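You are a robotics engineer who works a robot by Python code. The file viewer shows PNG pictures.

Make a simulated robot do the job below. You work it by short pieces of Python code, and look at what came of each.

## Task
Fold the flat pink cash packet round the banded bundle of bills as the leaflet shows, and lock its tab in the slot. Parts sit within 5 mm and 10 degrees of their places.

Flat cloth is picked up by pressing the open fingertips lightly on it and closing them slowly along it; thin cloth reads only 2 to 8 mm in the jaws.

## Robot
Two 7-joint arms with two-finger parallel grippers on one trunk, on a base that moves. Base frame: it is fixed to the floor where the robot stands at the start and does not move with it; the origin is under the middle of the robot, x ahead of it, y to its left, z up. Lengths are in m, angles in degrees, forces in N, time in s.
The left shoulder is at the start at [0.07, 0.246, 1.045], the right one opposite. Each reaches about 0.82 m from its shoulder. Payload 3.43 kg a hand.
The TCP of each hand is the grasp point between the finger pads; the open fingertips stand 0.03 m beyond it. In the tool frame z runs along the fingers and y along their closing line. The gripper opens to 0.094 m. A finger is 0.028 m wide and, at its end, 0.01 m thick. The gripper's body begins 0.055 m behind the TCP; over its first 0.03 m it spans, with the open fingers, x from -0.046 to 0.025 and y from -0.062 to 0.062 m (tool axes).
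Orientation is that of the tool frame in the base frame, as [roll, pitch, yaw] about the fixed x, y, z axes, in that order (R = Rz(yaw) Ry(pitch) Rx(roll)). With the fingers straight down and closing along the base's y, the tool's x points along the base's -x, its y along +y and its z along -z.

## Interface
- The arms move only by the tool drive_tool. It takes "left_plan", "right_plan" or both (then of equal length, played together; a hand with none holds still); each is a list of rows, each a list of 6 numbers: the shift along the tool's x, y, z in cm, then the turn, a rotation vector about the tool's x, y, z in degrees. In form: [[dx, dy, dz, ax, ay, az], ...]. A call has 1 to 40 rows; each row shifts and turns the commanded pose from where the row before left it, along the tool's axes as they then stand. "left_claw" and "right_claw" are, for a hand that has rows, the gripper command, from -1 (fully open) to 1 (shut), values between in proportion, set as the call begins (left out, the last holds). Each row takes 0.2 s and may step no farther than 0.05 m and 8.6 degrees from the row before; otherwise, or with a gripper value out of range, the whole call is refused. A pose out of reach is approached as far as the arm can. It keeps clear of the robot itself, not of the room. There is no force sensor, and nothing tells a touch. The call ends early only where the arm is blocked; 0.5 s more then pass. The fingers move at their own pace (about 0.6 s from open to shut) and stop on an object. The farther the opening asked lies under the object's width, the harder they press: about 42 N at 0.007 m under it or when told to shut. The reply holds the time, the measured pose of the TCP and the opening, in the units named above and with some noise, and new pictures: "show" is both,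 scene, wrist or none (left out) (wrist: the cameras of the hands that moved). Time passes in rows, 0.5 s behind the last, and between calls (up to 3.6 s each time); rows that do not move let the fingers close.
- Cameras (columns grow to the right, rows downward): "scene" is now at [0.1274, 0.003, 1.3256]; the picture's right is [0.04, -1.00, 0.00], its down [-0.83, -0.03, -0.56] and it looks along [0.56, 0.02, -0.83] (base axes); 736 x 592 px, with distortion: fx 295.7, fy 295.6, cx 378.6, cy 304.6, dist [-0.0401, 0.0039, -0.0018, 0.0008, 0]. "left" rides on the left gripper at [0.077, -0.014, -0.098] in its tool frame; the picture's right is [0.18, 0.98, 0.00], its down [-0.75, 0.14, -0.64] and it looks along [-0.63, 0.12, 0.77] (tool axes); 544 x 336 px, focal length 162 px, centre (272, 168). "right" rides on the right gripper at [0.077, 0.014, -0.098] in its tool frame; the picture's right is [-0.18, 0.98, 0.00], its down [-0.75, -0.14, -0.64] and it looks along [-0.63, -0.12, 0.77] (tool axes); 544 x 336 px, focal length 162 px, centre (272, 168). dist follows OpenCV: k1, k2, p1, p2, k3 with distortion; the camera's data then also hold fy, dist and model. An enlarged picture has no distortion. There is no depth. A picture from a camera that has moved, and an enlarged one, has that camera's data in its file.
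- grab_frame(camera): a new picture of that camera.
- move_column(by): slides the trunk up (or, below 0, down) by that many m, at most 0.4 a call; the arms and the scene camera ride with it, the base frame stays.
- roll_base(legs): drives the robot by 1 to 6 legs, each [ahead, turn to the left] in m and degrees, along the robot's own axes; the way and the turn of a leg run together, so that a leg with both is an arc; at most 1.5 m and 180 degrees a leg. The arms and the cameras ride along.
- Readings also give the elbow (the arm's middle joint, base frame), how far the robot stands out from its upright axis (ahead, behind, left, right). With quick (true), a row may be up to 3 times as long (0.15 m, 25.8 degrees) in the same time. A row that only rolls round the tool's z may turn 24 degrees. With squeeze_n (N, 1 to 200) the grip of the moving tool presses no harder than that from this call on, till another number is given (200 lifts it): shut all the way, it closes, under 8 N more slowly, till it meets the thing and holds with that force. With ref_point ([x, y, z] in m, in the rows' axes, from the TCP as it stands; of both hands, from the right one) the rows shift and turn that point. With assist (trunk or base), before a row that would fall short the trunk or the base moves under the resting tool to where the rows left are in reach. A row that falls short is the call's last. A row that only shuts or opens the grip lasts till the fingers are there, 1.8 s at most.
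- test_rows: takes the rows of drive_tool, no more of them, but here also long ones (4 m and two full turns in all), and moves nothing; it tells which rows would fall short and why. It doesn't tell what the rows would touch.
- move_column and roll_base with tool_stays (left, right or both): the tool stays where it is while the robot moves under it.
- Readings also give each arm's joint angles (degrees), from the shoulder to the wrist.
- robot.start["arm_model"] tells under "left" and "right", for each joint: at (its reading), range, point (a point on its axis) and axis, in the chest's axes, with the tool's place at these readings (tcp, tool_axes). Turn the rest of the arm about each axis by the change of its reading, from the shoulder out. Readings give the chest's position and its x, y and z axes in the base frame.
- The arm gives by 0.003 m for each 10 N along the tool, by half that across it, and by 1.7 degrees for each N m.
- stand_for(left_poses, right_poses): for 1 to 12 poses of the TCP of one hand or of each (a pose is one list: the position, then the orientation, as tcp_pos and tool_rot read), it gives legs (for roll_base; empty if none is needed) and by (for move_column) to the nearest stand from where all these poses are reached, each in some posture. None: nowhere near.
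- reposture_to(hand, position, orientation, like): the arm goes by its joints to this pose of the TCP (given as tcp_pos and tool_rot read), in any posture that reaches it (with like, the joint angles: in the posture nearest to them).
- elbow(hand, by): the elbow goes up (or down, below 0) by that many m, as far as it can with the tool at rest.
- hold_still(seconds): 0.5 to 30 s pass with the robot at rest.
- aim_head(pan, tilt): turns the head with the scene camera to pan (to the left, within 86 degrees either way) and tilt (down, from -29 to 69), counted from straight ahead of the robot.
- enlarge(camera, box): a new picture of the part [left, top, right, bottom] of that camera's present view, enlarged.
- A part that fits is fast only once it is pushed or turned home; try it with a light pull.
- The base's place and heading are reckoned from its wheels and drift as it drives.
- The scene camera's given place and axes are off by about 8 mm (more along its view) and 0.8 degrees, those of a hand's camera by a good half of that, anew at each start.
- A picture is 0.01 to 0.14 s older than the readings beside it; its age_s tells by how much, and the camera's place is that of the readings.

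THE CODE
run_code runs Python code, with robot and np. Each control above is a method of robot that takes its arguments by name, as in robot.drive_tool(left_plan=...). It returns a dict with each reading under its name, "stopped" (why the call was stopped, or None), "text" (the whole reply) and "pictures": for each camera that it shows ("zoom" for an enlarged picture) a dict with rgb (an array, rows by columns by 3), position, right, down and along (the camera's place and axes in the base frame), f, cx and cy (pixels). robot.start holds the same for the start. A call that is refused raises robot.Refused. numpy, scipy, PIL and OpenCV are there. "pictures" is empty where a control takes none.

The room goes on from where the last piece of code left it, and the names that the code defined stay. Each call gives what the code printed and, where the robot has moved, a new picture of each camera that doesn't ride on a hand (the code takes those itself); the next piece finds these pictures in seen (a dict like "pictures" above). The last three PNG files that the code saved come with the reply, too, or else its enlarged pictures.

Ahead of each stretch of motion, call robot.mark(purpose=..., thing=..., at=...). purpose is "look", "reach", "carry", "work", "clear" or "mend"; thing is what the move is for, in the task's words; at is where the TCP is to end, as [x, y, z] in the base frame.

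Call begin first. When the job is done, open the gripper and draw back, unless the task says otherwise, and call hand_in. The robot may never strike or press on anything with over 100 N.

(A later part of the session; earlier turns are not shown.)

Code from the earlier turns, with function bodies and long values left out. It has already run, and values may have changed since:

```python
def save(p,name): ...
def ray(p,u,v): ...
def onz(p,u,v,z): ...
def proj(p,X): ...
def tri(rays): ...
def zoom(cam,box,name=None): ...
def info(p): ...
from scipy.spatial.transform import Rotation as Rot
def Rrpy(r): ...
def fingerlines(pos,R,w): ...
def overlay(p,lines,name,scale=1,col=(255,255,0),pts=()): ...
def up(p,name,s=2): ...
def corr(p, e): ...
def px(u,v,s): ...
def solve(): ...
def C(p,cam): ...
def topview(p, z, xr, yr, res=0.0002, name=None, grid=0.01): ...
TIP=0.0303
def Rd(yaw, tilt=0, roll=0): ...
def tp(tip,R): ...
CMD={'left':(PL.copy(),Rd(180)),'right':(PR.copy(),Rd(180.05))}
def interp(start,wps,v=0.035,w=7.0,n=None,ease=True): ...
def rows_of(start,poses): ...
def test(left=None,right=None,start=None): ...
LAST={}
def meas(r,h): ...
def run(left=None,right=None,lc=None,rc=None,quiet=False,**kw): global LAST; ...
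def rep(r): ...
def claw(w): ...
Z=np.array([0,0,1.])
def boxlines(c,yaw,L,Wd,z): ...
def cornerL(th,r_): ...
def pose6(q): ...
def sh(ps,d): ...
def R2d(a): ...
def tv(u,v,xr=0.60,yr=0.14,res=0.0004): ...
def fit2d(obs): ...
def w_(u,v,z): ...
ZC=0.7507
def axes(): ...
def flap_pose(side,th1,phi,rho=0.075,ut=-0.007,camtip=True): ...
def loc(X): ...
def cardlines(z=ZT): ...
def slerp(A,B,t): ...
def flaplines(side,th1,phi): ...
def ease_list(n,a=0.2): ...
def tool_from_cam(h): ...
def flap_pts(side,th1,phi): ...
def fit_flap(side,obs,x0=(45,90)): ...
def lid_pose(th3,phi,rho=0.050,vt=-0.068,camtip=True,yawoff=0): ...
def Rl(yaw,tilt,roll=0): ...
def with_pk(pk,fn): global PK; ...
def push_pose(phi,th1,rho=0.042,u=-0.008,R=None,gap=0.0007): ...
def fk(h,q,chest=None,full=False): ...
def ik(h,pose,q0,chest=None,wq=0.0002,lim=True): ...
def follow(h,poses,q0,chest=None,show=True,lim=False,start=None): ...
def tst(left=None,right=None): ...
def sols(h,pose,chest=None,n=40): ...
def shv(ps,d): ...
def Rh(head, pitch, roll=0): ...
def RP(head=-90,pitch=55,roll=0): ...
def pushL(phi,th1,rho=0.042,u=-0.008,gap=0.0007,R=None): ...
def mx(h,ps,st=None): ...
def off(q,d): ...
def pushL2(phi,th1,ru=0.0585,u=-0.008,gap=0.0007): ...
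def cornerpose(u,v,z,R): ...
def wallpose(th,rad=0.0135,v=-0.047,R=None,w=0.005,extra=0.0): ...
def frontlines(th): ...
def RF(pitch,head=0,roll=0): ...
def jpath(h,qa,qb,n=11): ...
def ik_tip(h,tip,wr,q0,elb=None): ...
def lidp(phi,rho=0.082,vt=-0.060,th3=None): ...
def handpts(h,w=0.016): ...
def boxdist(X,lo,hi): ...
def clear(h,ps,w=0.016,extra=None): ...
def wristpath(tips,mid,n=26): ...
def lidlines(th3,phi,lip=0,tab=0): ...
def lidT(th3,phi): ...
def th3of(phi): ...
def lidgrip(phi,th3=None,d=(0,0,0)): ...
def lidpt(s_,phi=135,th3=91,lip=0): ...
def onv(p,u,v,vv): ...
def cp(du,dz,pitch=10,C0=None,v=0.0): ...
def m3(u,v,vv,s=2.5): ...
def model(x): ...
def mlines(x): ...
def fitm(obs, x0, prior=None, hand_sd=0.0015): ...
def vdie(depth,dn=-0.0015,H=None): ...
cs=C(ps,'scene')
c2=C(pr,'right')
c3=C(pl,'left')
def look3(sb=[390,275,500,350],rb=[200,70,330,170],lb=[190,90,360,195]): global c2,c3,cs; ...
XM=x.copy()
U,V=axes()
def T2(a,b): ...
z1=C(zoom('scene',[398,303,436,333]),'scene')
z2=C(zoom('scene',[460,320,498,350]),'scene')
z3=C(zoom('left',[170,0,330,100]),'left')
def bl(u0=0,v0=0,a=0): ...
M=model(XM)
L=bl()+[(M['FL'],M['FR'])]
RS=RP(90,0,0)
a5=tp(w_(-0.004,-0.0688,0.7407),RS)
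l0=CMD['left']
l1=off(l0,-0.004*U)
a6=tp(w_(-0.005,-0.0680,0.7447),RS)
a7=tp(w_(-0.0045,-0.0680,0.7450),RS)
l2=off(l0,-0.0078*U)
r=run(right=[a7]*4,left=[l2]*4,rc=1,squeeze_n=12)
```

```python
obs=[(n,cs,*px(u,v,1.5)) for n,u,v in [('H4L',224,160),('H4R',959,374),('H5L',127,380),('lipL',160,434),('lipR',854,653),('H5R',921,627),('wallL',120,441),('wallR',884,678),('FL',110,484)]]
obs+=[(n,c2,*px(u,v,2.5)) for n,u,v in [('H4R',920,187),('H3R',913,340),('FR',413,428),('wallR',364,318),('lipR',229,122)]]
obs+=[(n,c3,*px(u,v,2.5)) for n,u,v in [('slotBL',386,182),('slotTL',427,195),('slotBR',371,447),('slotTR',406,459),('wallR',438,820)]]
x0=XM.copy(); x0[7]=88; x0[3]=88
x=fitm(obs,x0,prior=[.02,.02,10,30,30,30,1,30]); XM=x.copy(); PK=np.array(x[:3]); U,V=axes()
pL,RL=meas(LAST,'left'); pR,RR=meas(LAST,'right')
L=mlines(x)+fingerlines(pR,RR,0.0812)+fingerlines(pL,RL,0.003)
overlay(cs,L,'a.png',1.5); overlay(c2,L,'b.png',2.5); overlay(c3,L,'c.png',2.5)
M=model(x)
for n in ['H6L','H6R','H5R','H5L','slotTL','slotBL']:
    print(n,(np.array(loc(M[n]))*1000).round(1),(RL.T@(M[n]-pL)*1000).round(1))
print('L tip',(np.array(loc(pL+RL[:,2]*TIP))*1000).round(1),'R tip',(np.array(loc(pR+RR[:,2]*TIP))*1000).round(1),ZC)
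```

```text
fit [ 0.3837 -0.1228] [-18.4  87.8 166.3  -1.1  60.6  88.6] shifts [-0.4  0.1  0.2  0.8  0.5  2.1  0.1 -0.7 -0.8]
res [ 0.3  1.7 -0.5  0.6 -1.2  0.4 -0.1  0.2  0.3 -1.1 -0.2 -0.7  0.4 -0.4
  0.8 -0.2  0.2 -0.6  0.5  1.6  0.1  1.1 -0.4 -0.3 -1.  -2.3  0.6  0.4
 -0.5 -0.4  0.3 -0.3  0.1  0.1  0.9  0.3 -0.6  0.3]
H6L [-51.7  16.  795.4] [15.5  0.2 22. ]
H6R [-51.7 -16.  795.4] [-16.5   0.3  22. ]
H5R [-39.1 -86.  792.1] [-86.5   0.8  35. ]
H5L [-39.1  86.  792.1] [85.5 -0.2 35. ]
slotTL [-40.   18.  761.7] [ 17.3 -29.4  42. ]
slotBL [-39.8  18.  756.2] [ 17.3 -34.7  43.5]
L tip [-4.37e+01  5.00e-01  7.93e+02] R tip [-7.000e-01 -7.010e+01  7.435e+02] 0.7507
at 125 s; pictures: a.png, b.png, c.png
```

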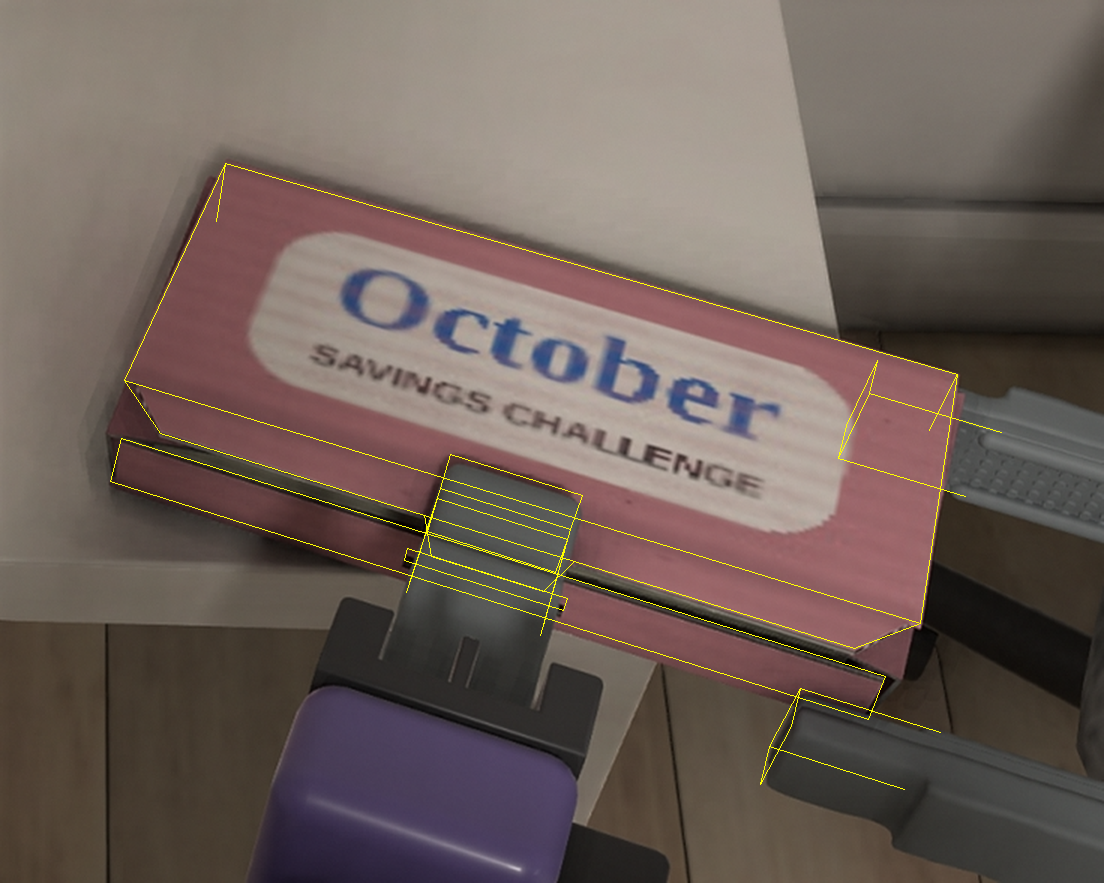

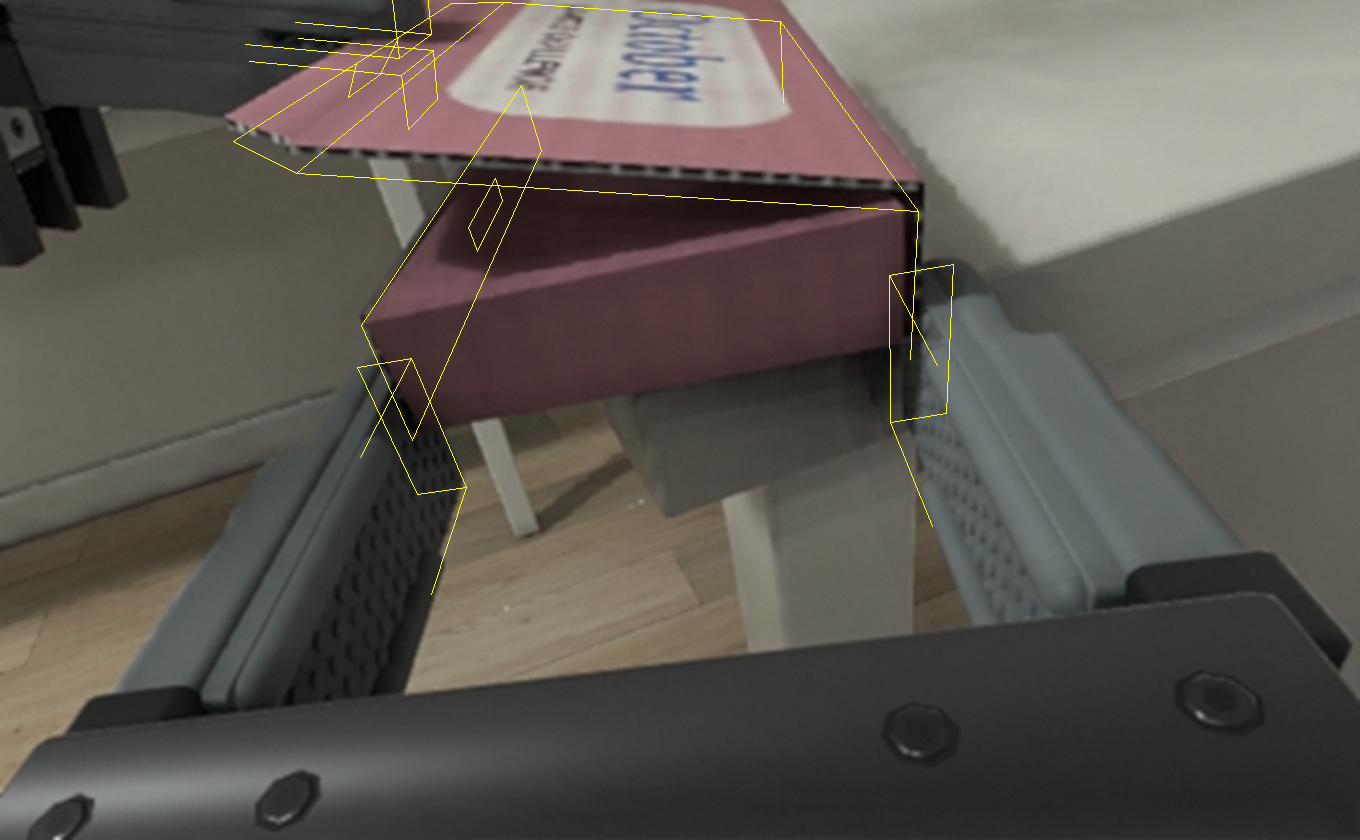

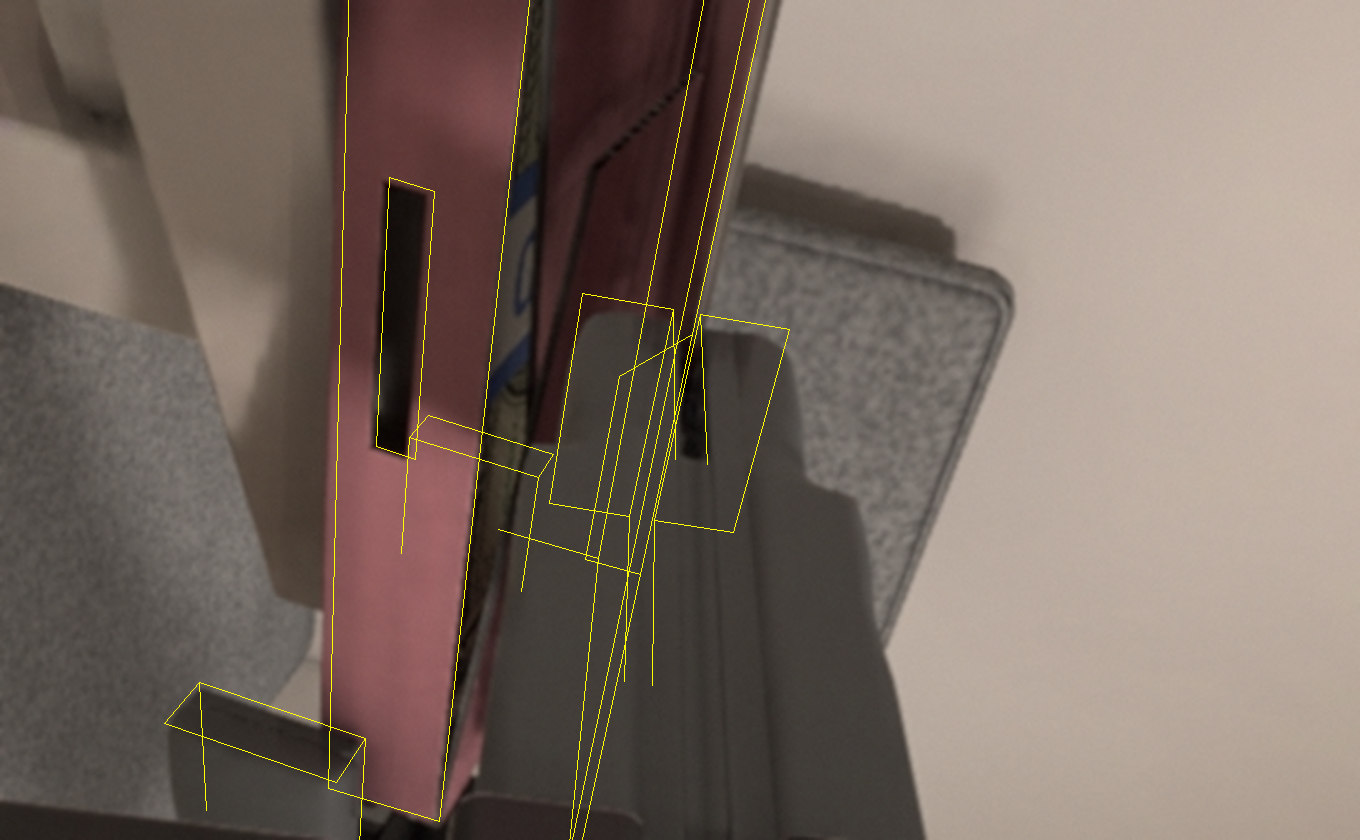

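```python
def rot_about(pose,o,ax,deg):
    Q=Rot.from_rotvec(np.radians(deg)*ax).as_matrix(); return (o+Q@(pose[0]-o),Q@pose[1])
H4=(M['H4L']+M['H4R'])/2+0.001*Z
l0=CMD['left']
lid1=[rot_about(l0,H4,V,-a) for a in np.array([0.8,2.8,5.4,8.0,9.9,10.6])]
print([(np.array(loc(p+R[:,2]*TIP))*1000).round(1).tolist() for p,R in lid1], np.degrees(np.arcsin(-lid1[-1][1][2,2])))
WO=0.024
def upose(u,z,pitch=0,w=WO,v=0.0):
    R=RP(0,pitch,-90); return tp(w_(u/1000,v,ZC+z/1000)-R[:,1]*(w+0.0015)/2,R)
lip1=interp(lid1[-1],[upose(-49.5,24,2),upose(-49.3,18.5,0)],n=6)
print(tst(left=lid1+lip1+[upose(-41,13,0)]),mx('left',lid1+lip1))
q=follow('left',[lid1[-1],lip1[-1]],LAST['left_joint angles'],start=l0)
print([j['range'] for j in robot.start['arm_model']['left']['joints']] if 'joints' in robot.start['arm_model']['left'] else robot.start['arm_model']['left'])
print(clear('left',[lid1[-1]],0.002).ravel(),clear('left',lip1+[upose(-41,13,0)],WO)[0])
```

```text
[[-43.5, -0.2, 793.3], [-44.1, -0.2, 790.3], [-44.8, -0.2, 786.5], [-45.3, -0.2, 782.6], [-45.6, -0.2, 779.7], [-45.6, -0.2, 778.7]] 4.400004609209987
every row is in reach (np.float64(0.65), np.float64(2.6))
0 [  78.    2.   55.  108. -158. -117.   68.] 0.0 elbow [0.24 0.23 0.97]
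1 [  73.   -0.   51.  103. -163. -120.   73.] 0.0 elbow [0.23 0.22 0.94]
{'at': [148.82, 1.9, 6.83, 77.89, 19.07, -84.65, 31.11], 'range': [[-66.0, 170.0], [-23.0, 147.0], [-147.0, 147.0], [2.0, 144.0], [-164.0, 164.0], [-164.0, 164.0], [-172.0, 172.0]], 'point': [[0.0699, 0.1771, 0.0001], [0.0699, 0.2463, 0.0001], [0.1148, 0.2492, 0.0743], [0.2449, 0.2524, 0.2325], [0.3553, 0.2424, 0.2263], [0.5694, 0.2176, 0.1535], [0.5694, 0.2176, 0.0985]], 'axis': [[0.0, -1.0, 0.0], [-0.8556, 0.0, 0.5176], [-0.5173, -0.0332, -0.8551], [0.0847, 0.9924, -0.0897], [-0.9411, 0.1092, 0.3199], [-0.4474, -0.7413, 0.5003], [-0.0001, 0.0002, 1.0]], 'slides': [False, False, False, False, False, False, False], 'tcp': [0.5694, 0.2175, -0.0365], 'tool_axes': [[-1.0, -0.0001, -0.0001], [-0.0001, 1.0, -0.0002], [0.0001, -0.0002, -1.0]]}
[19.  0. 88.] [10. 11. 12. 12. 11. 11.  3.]
at 125 s; pictures: scene
```

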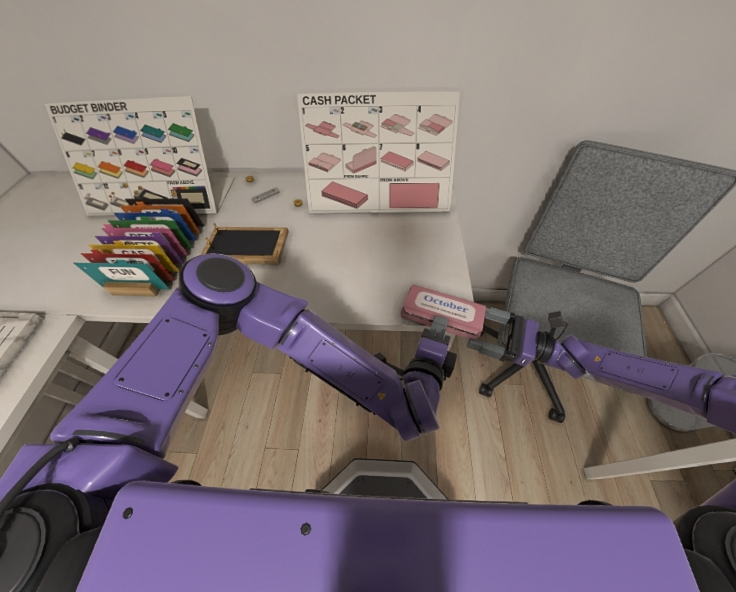

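```python
robot.mark(purpose='work',thing='lid of the cash packet',at=lid1[-1][0].round(4).tolist())
r=run(left=lid1)
look3(rb=[170,60,380,230])
pL,RL=meas(r,'left'); print((np.array(loc(pL+RL[:,2]*TIP))*1000).round(1))
```

```text
left tip [ 0.3392 -0.1071  0.7789] err mm [-1.2  1.4  0.2] deg [ 0.3 -0.3  0.1] w 0.0016 q [84.3, -3.0, 50.1, 108.6, -149.6, -120.2, 76.6]
right tip [ 0.3609 -0.1891  0.7435] err mm [-0.8 -1.6 -1.5] deg [ 0.2 -0.1 -0.2] w 0.0808 q [67.5, 67.6, 65.9, 93.1, 44.5, -65.1, 50.4]
t 126.8 chest [-0.1121, -0.0008, 1.0423]
[-47.2   0.8 778.9]
at 127 s; pictures: scene, a.png, b.png, c.png
```

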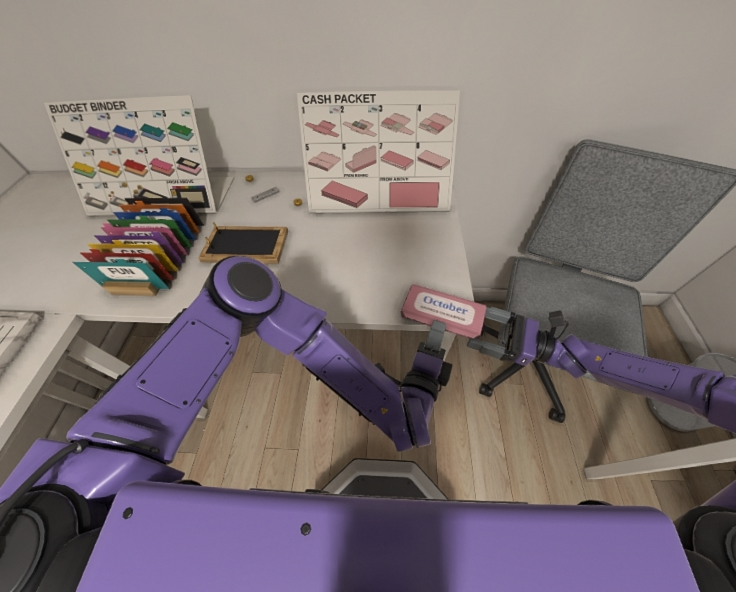

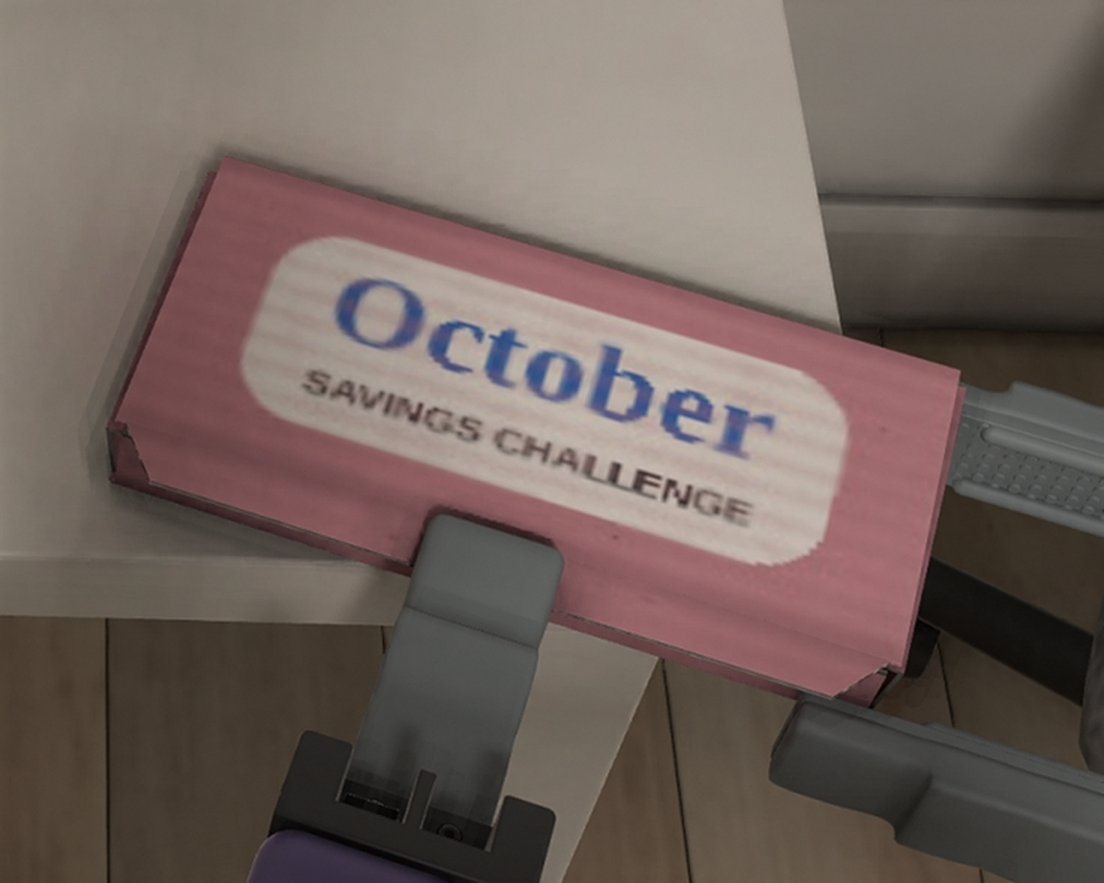

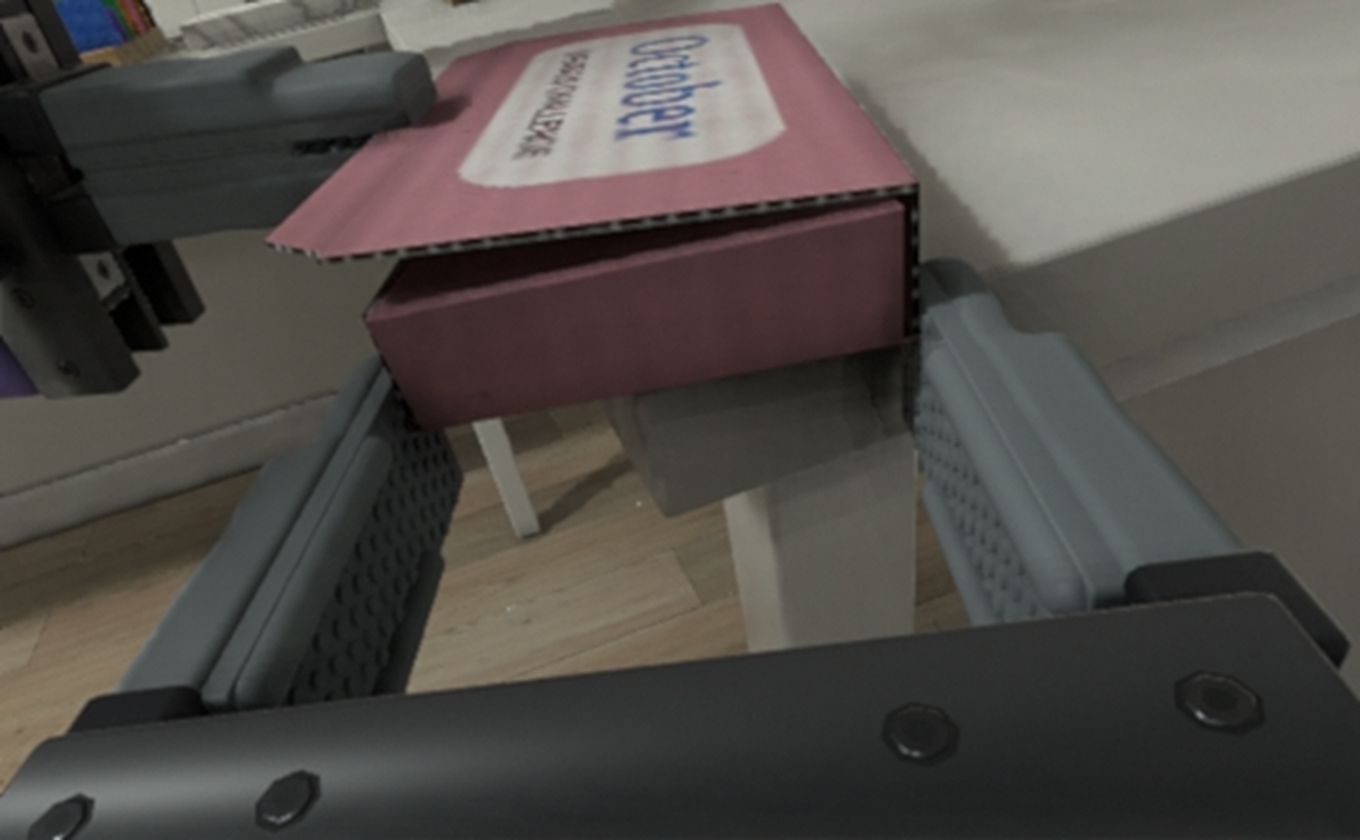

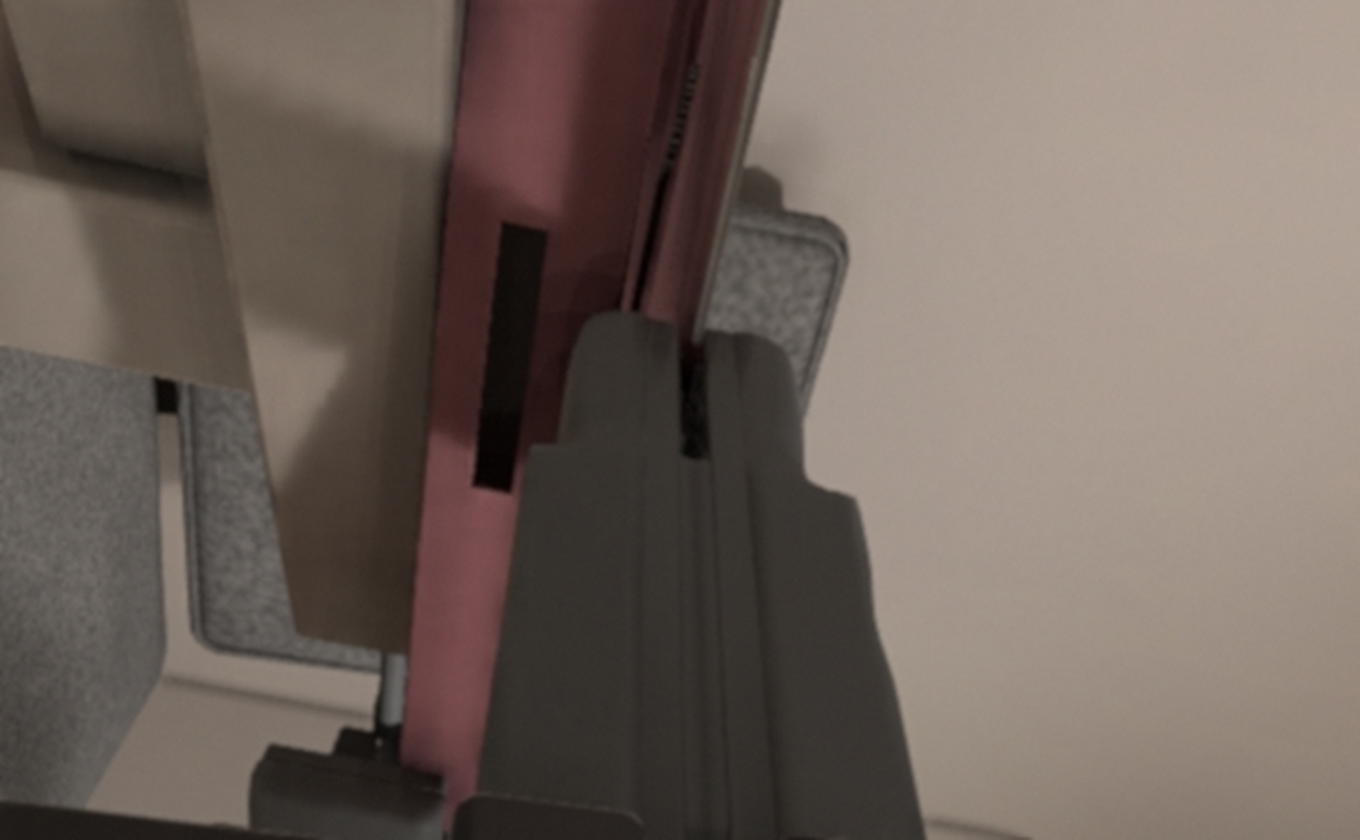

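```python
g1=upose(-48.3,27,3.5); g2=upose(-49.0,17.5,3)
lip1=interp(CMD['left'],[g1],n=2,ease=False)+interp(g1,[g2],n=4,ease=False)
robot.mark(purpose='work',thing='lip of the cash packet',at=g2[0].round(4).tolist())
r=run(left=lip1,lc=claw(WO))
look3(rb=[170,60,380,230],lb=[225,95,335,163])
def uedge(r):
    pL,RL=meas(r,'left'); X=np.array(loc(pL+RL[:,2]*TIP+RL[:,1]*(r['left_width']+0.0015)/2)); X[2]-=ZC; return (X*1000).round(1)
print('upper edge',uedge(r))
```

```text
left tip [ 0.3368 -0.1064  0.7585] err mm [0.2 0.7 3.1] deg [ 0.3 -0.5 -0.1] w 0.0253 q [83.0, -6.4, 45.7, 104.8, -149.0, -122.6, 82.3]
right tip [ 0.3607 -0.1892  0.7434] err mm [-1.  -1.7 -1.6] deg [-0.1 -0.3  0. ] w 0.0806 q [67.6, 67.7, 65.8, 93.1, 44.3, -65.0, 50.2]
t 128.4 chest [-0.1126, -0.0005, 1.0419]
upper edge [-49.1   0.6  21.2]
at 128 s; pictures: scene, a.png, b.png, c.png
```

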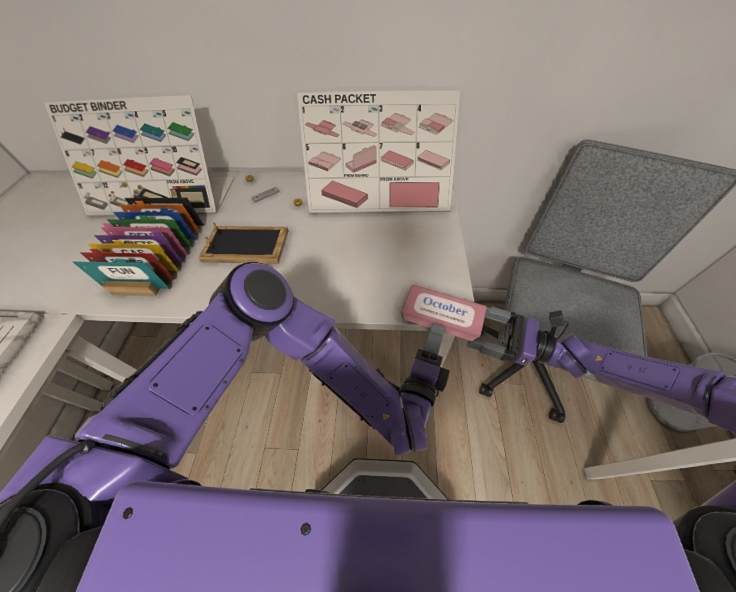

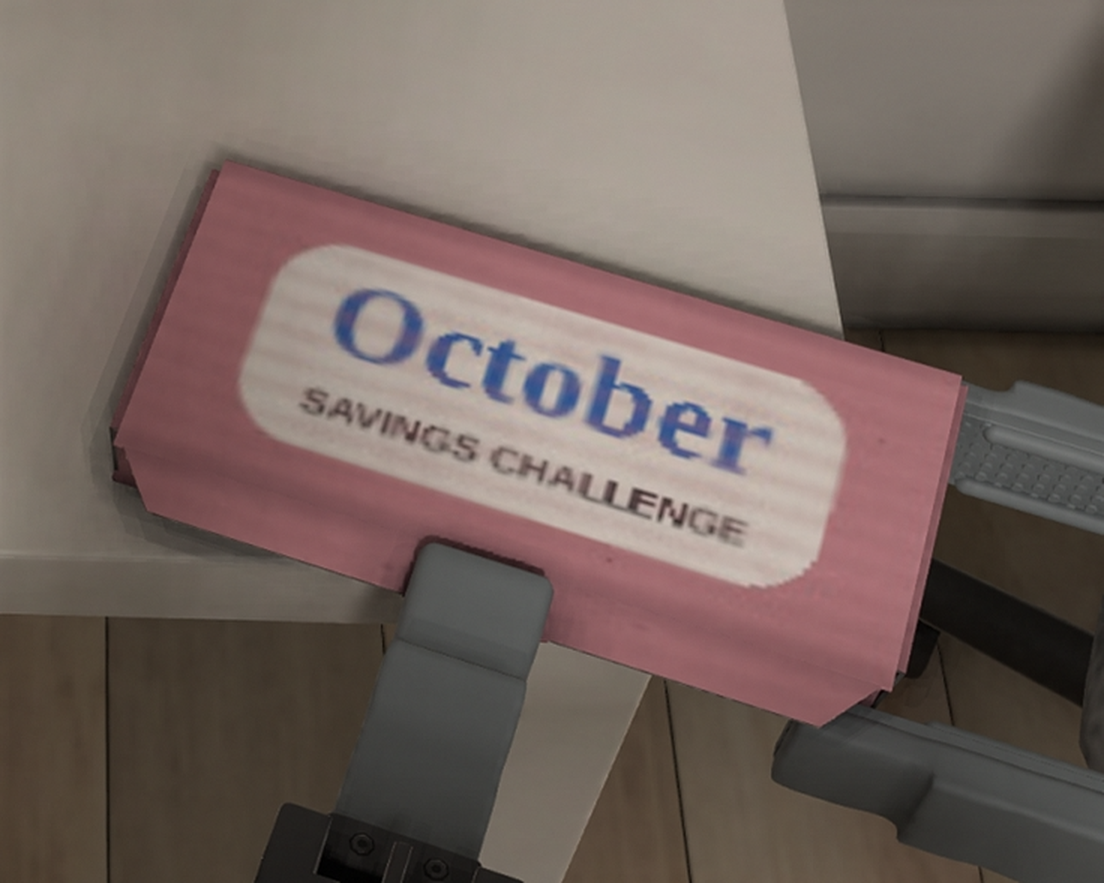

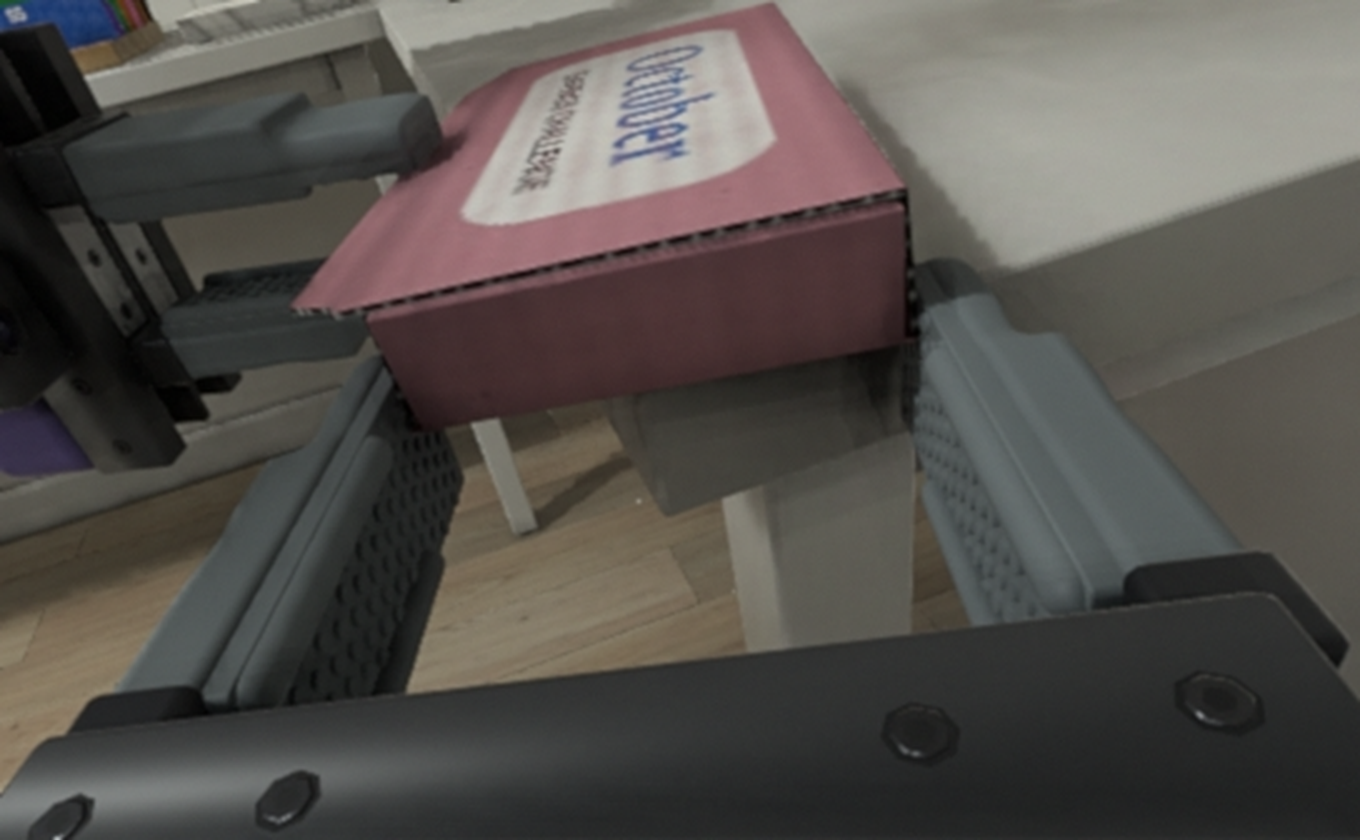

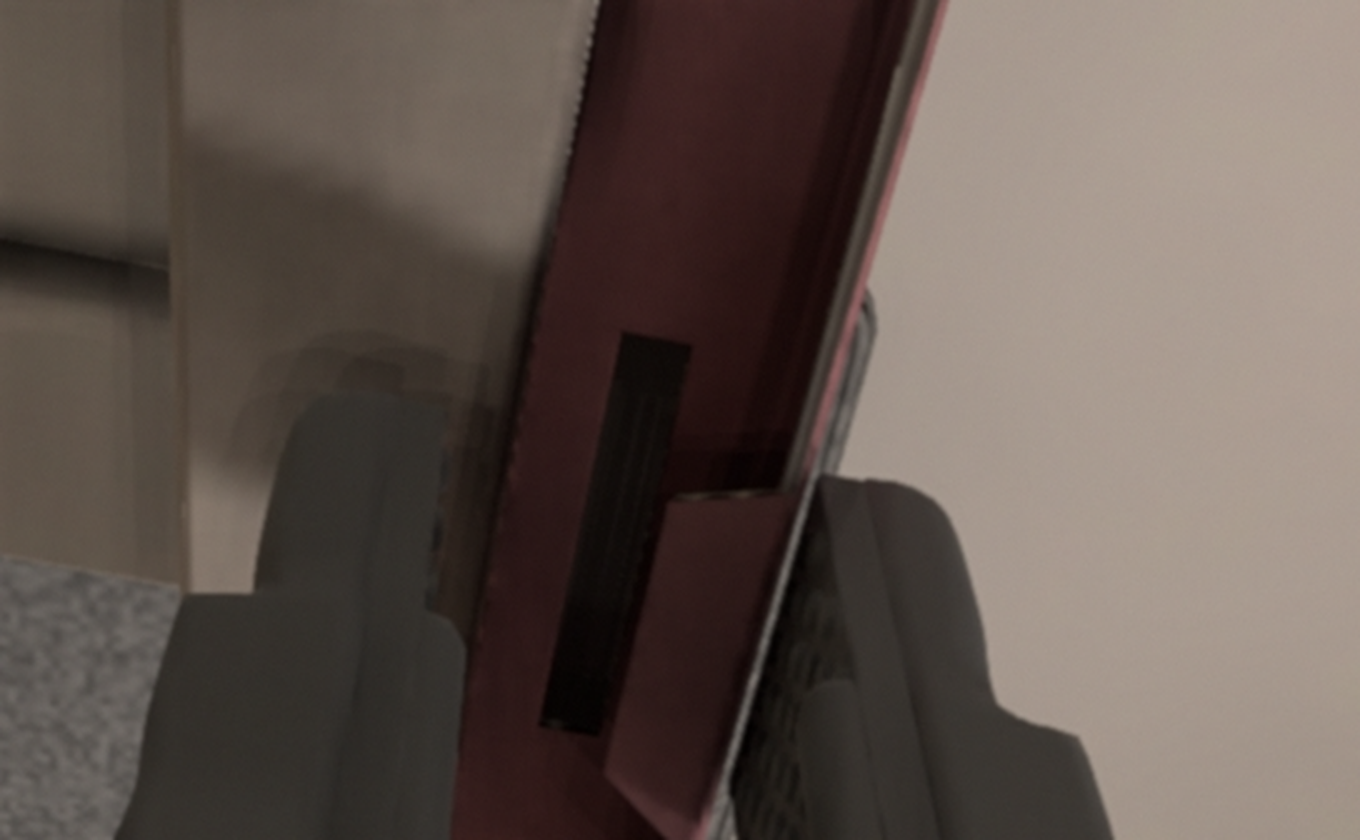

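```python
obs=[(n,cs,*px(u,v,1.5)) for n,u,v in [('H4L',223,159),('H4R',963,376),('H5L',116,445),('lipL',148,512),('lipR',819,727),('H5R',892,690),('FL',112,480)]]
obs+=[(n,c2,*px(u,v,2.5)) for n,u,v in [('H4R',903,192),('H3R',913,340),('FR',413,428),('lipR',293,307),('H5R',345,316)]]
obs+=[(n,c3,*px(u,v,2.5)) for n,u,v in [('slotBL',622,331),('slotTL',692,346),('slotBR',540,726),('slotTR',600,736),('tabL',668,498),('tabR',606,772)]]
x0=XM.copy(); x0[4]=180; x0[5]=12; x0[6]=80
x=fitm(obs,x0,prior=[.002,.002,1,30,30,30,30,3]); XM=x.copy()
pL,RL=meas(LAST,'left')
L=mlines(x)+fingerlines(pL,RL,LAST['left_width']+.0015)
overlay(c2,L,'b.png',2.5); q=dict(c3); q['rgb']=np.clip(np.array(c3['rgb'])*1.7,0,255); overlay(q,L,'c.png',2.5)
M=model(x)
def uz(X): X=np.array(loc(X)); X[2]-=ZC; return (X*1000).round(1)
for n in ['H4L','H5L','H6L','tabL','slotTL','slotBL']: print(n,uz(M[n]))
print(uedge(LAST))
```

```text
fit [ 0.3829 -0.1226] [-18.5  92.6 182.2   3.8 111.4  89.1] shifts [-0.3 -0.1  0.4  0.1  0.8  2.2  0.2 -0.6 -0.5]
res [ 0.7  1.9 -0.7  0.2 -0.7  0.3 -0.4 -0.   0.9 -0.7 -0.  -0.6  0.1 -1.1
  1.   1.  -0.4  0.9 -0.3 -1.5  0.5 -0.3 -0.6  0.4 -0.2 -0.3  0.3 -0.3
  0.   0.3  0.6  0.6 -0.2 -0.1 -0.3 -0.2]
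H4L [38.  85.8 22. ]
H5L [-44.   85.9  18.8]
H6L [-56.9  15.9  17.4]
tabL [-53.2  11.9  10.3]
slotTL [-40.6  17.9  11. ]
slotBL [-40.5  17.9   5.5]
[-49.1   0.6  21.2]
at 128 s; pictures: b.png, c.png
```

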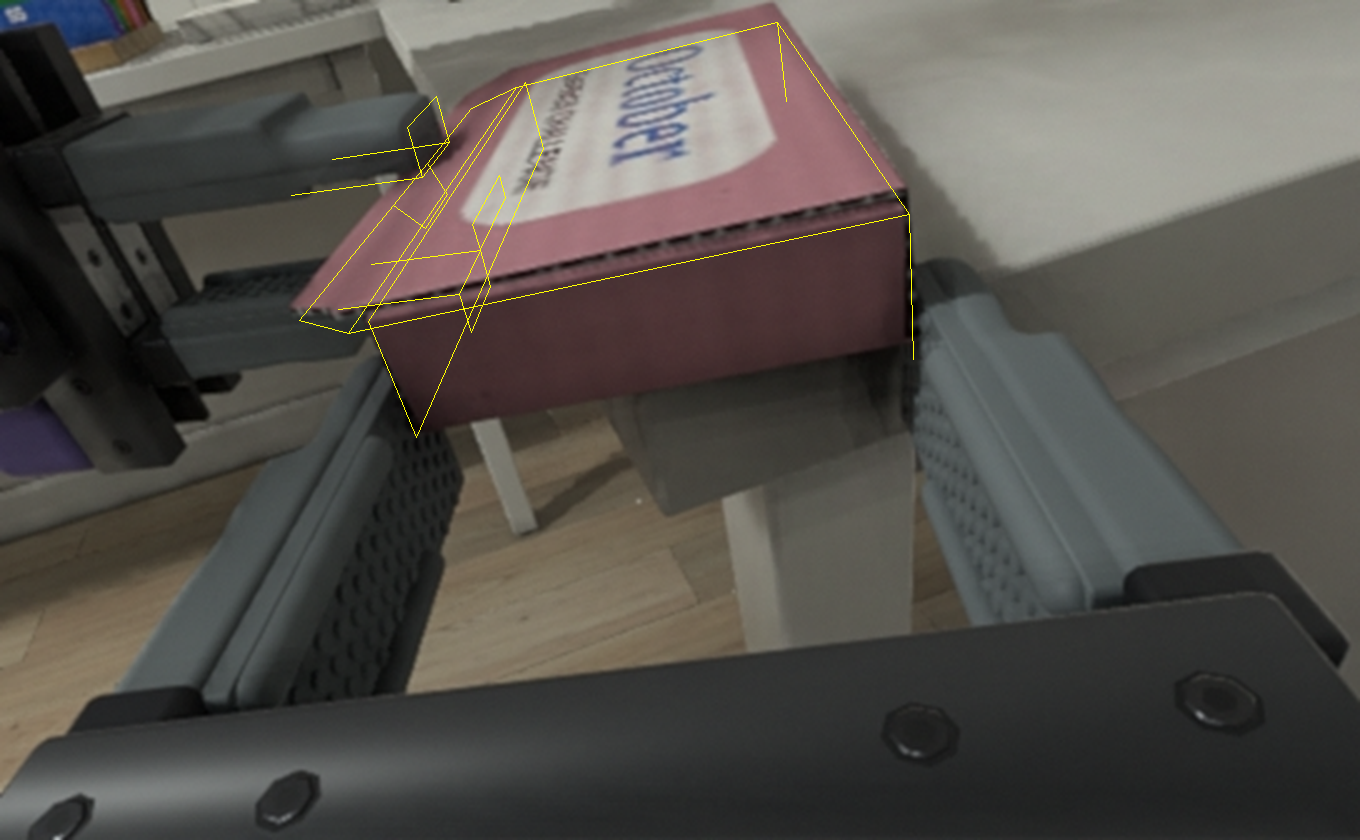

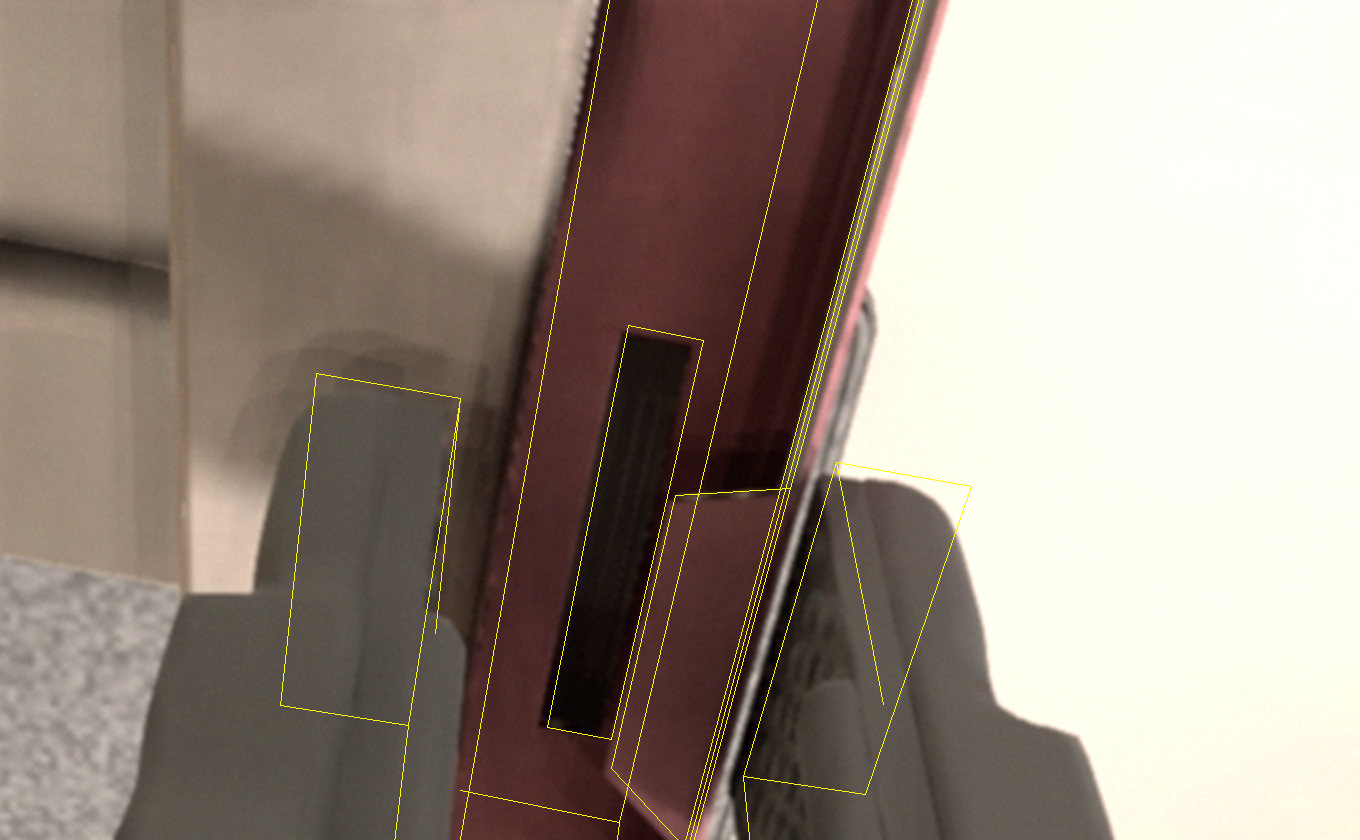

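```python
def bright(p,g): q=dict(p); q['rgb']=np.clip(np.array(p['rgb']).astype(float)*g,0,255); return q
t1=C(zoom('left',[235,115,335,177]),'left'); up(bright(t1,2.2),'a.png',2.5)
t2=C(zoom('left',[250,20,350,82]),'left'); up(bright(t2,2.2),'b.png',2.5)
t3=C(zoom('right',[195,80,275,150]),'right'); up(bright(t3,1.3),'c.png',2.5)
```

```text
at 128 s; pictures: a.png, b.png, c.png
```

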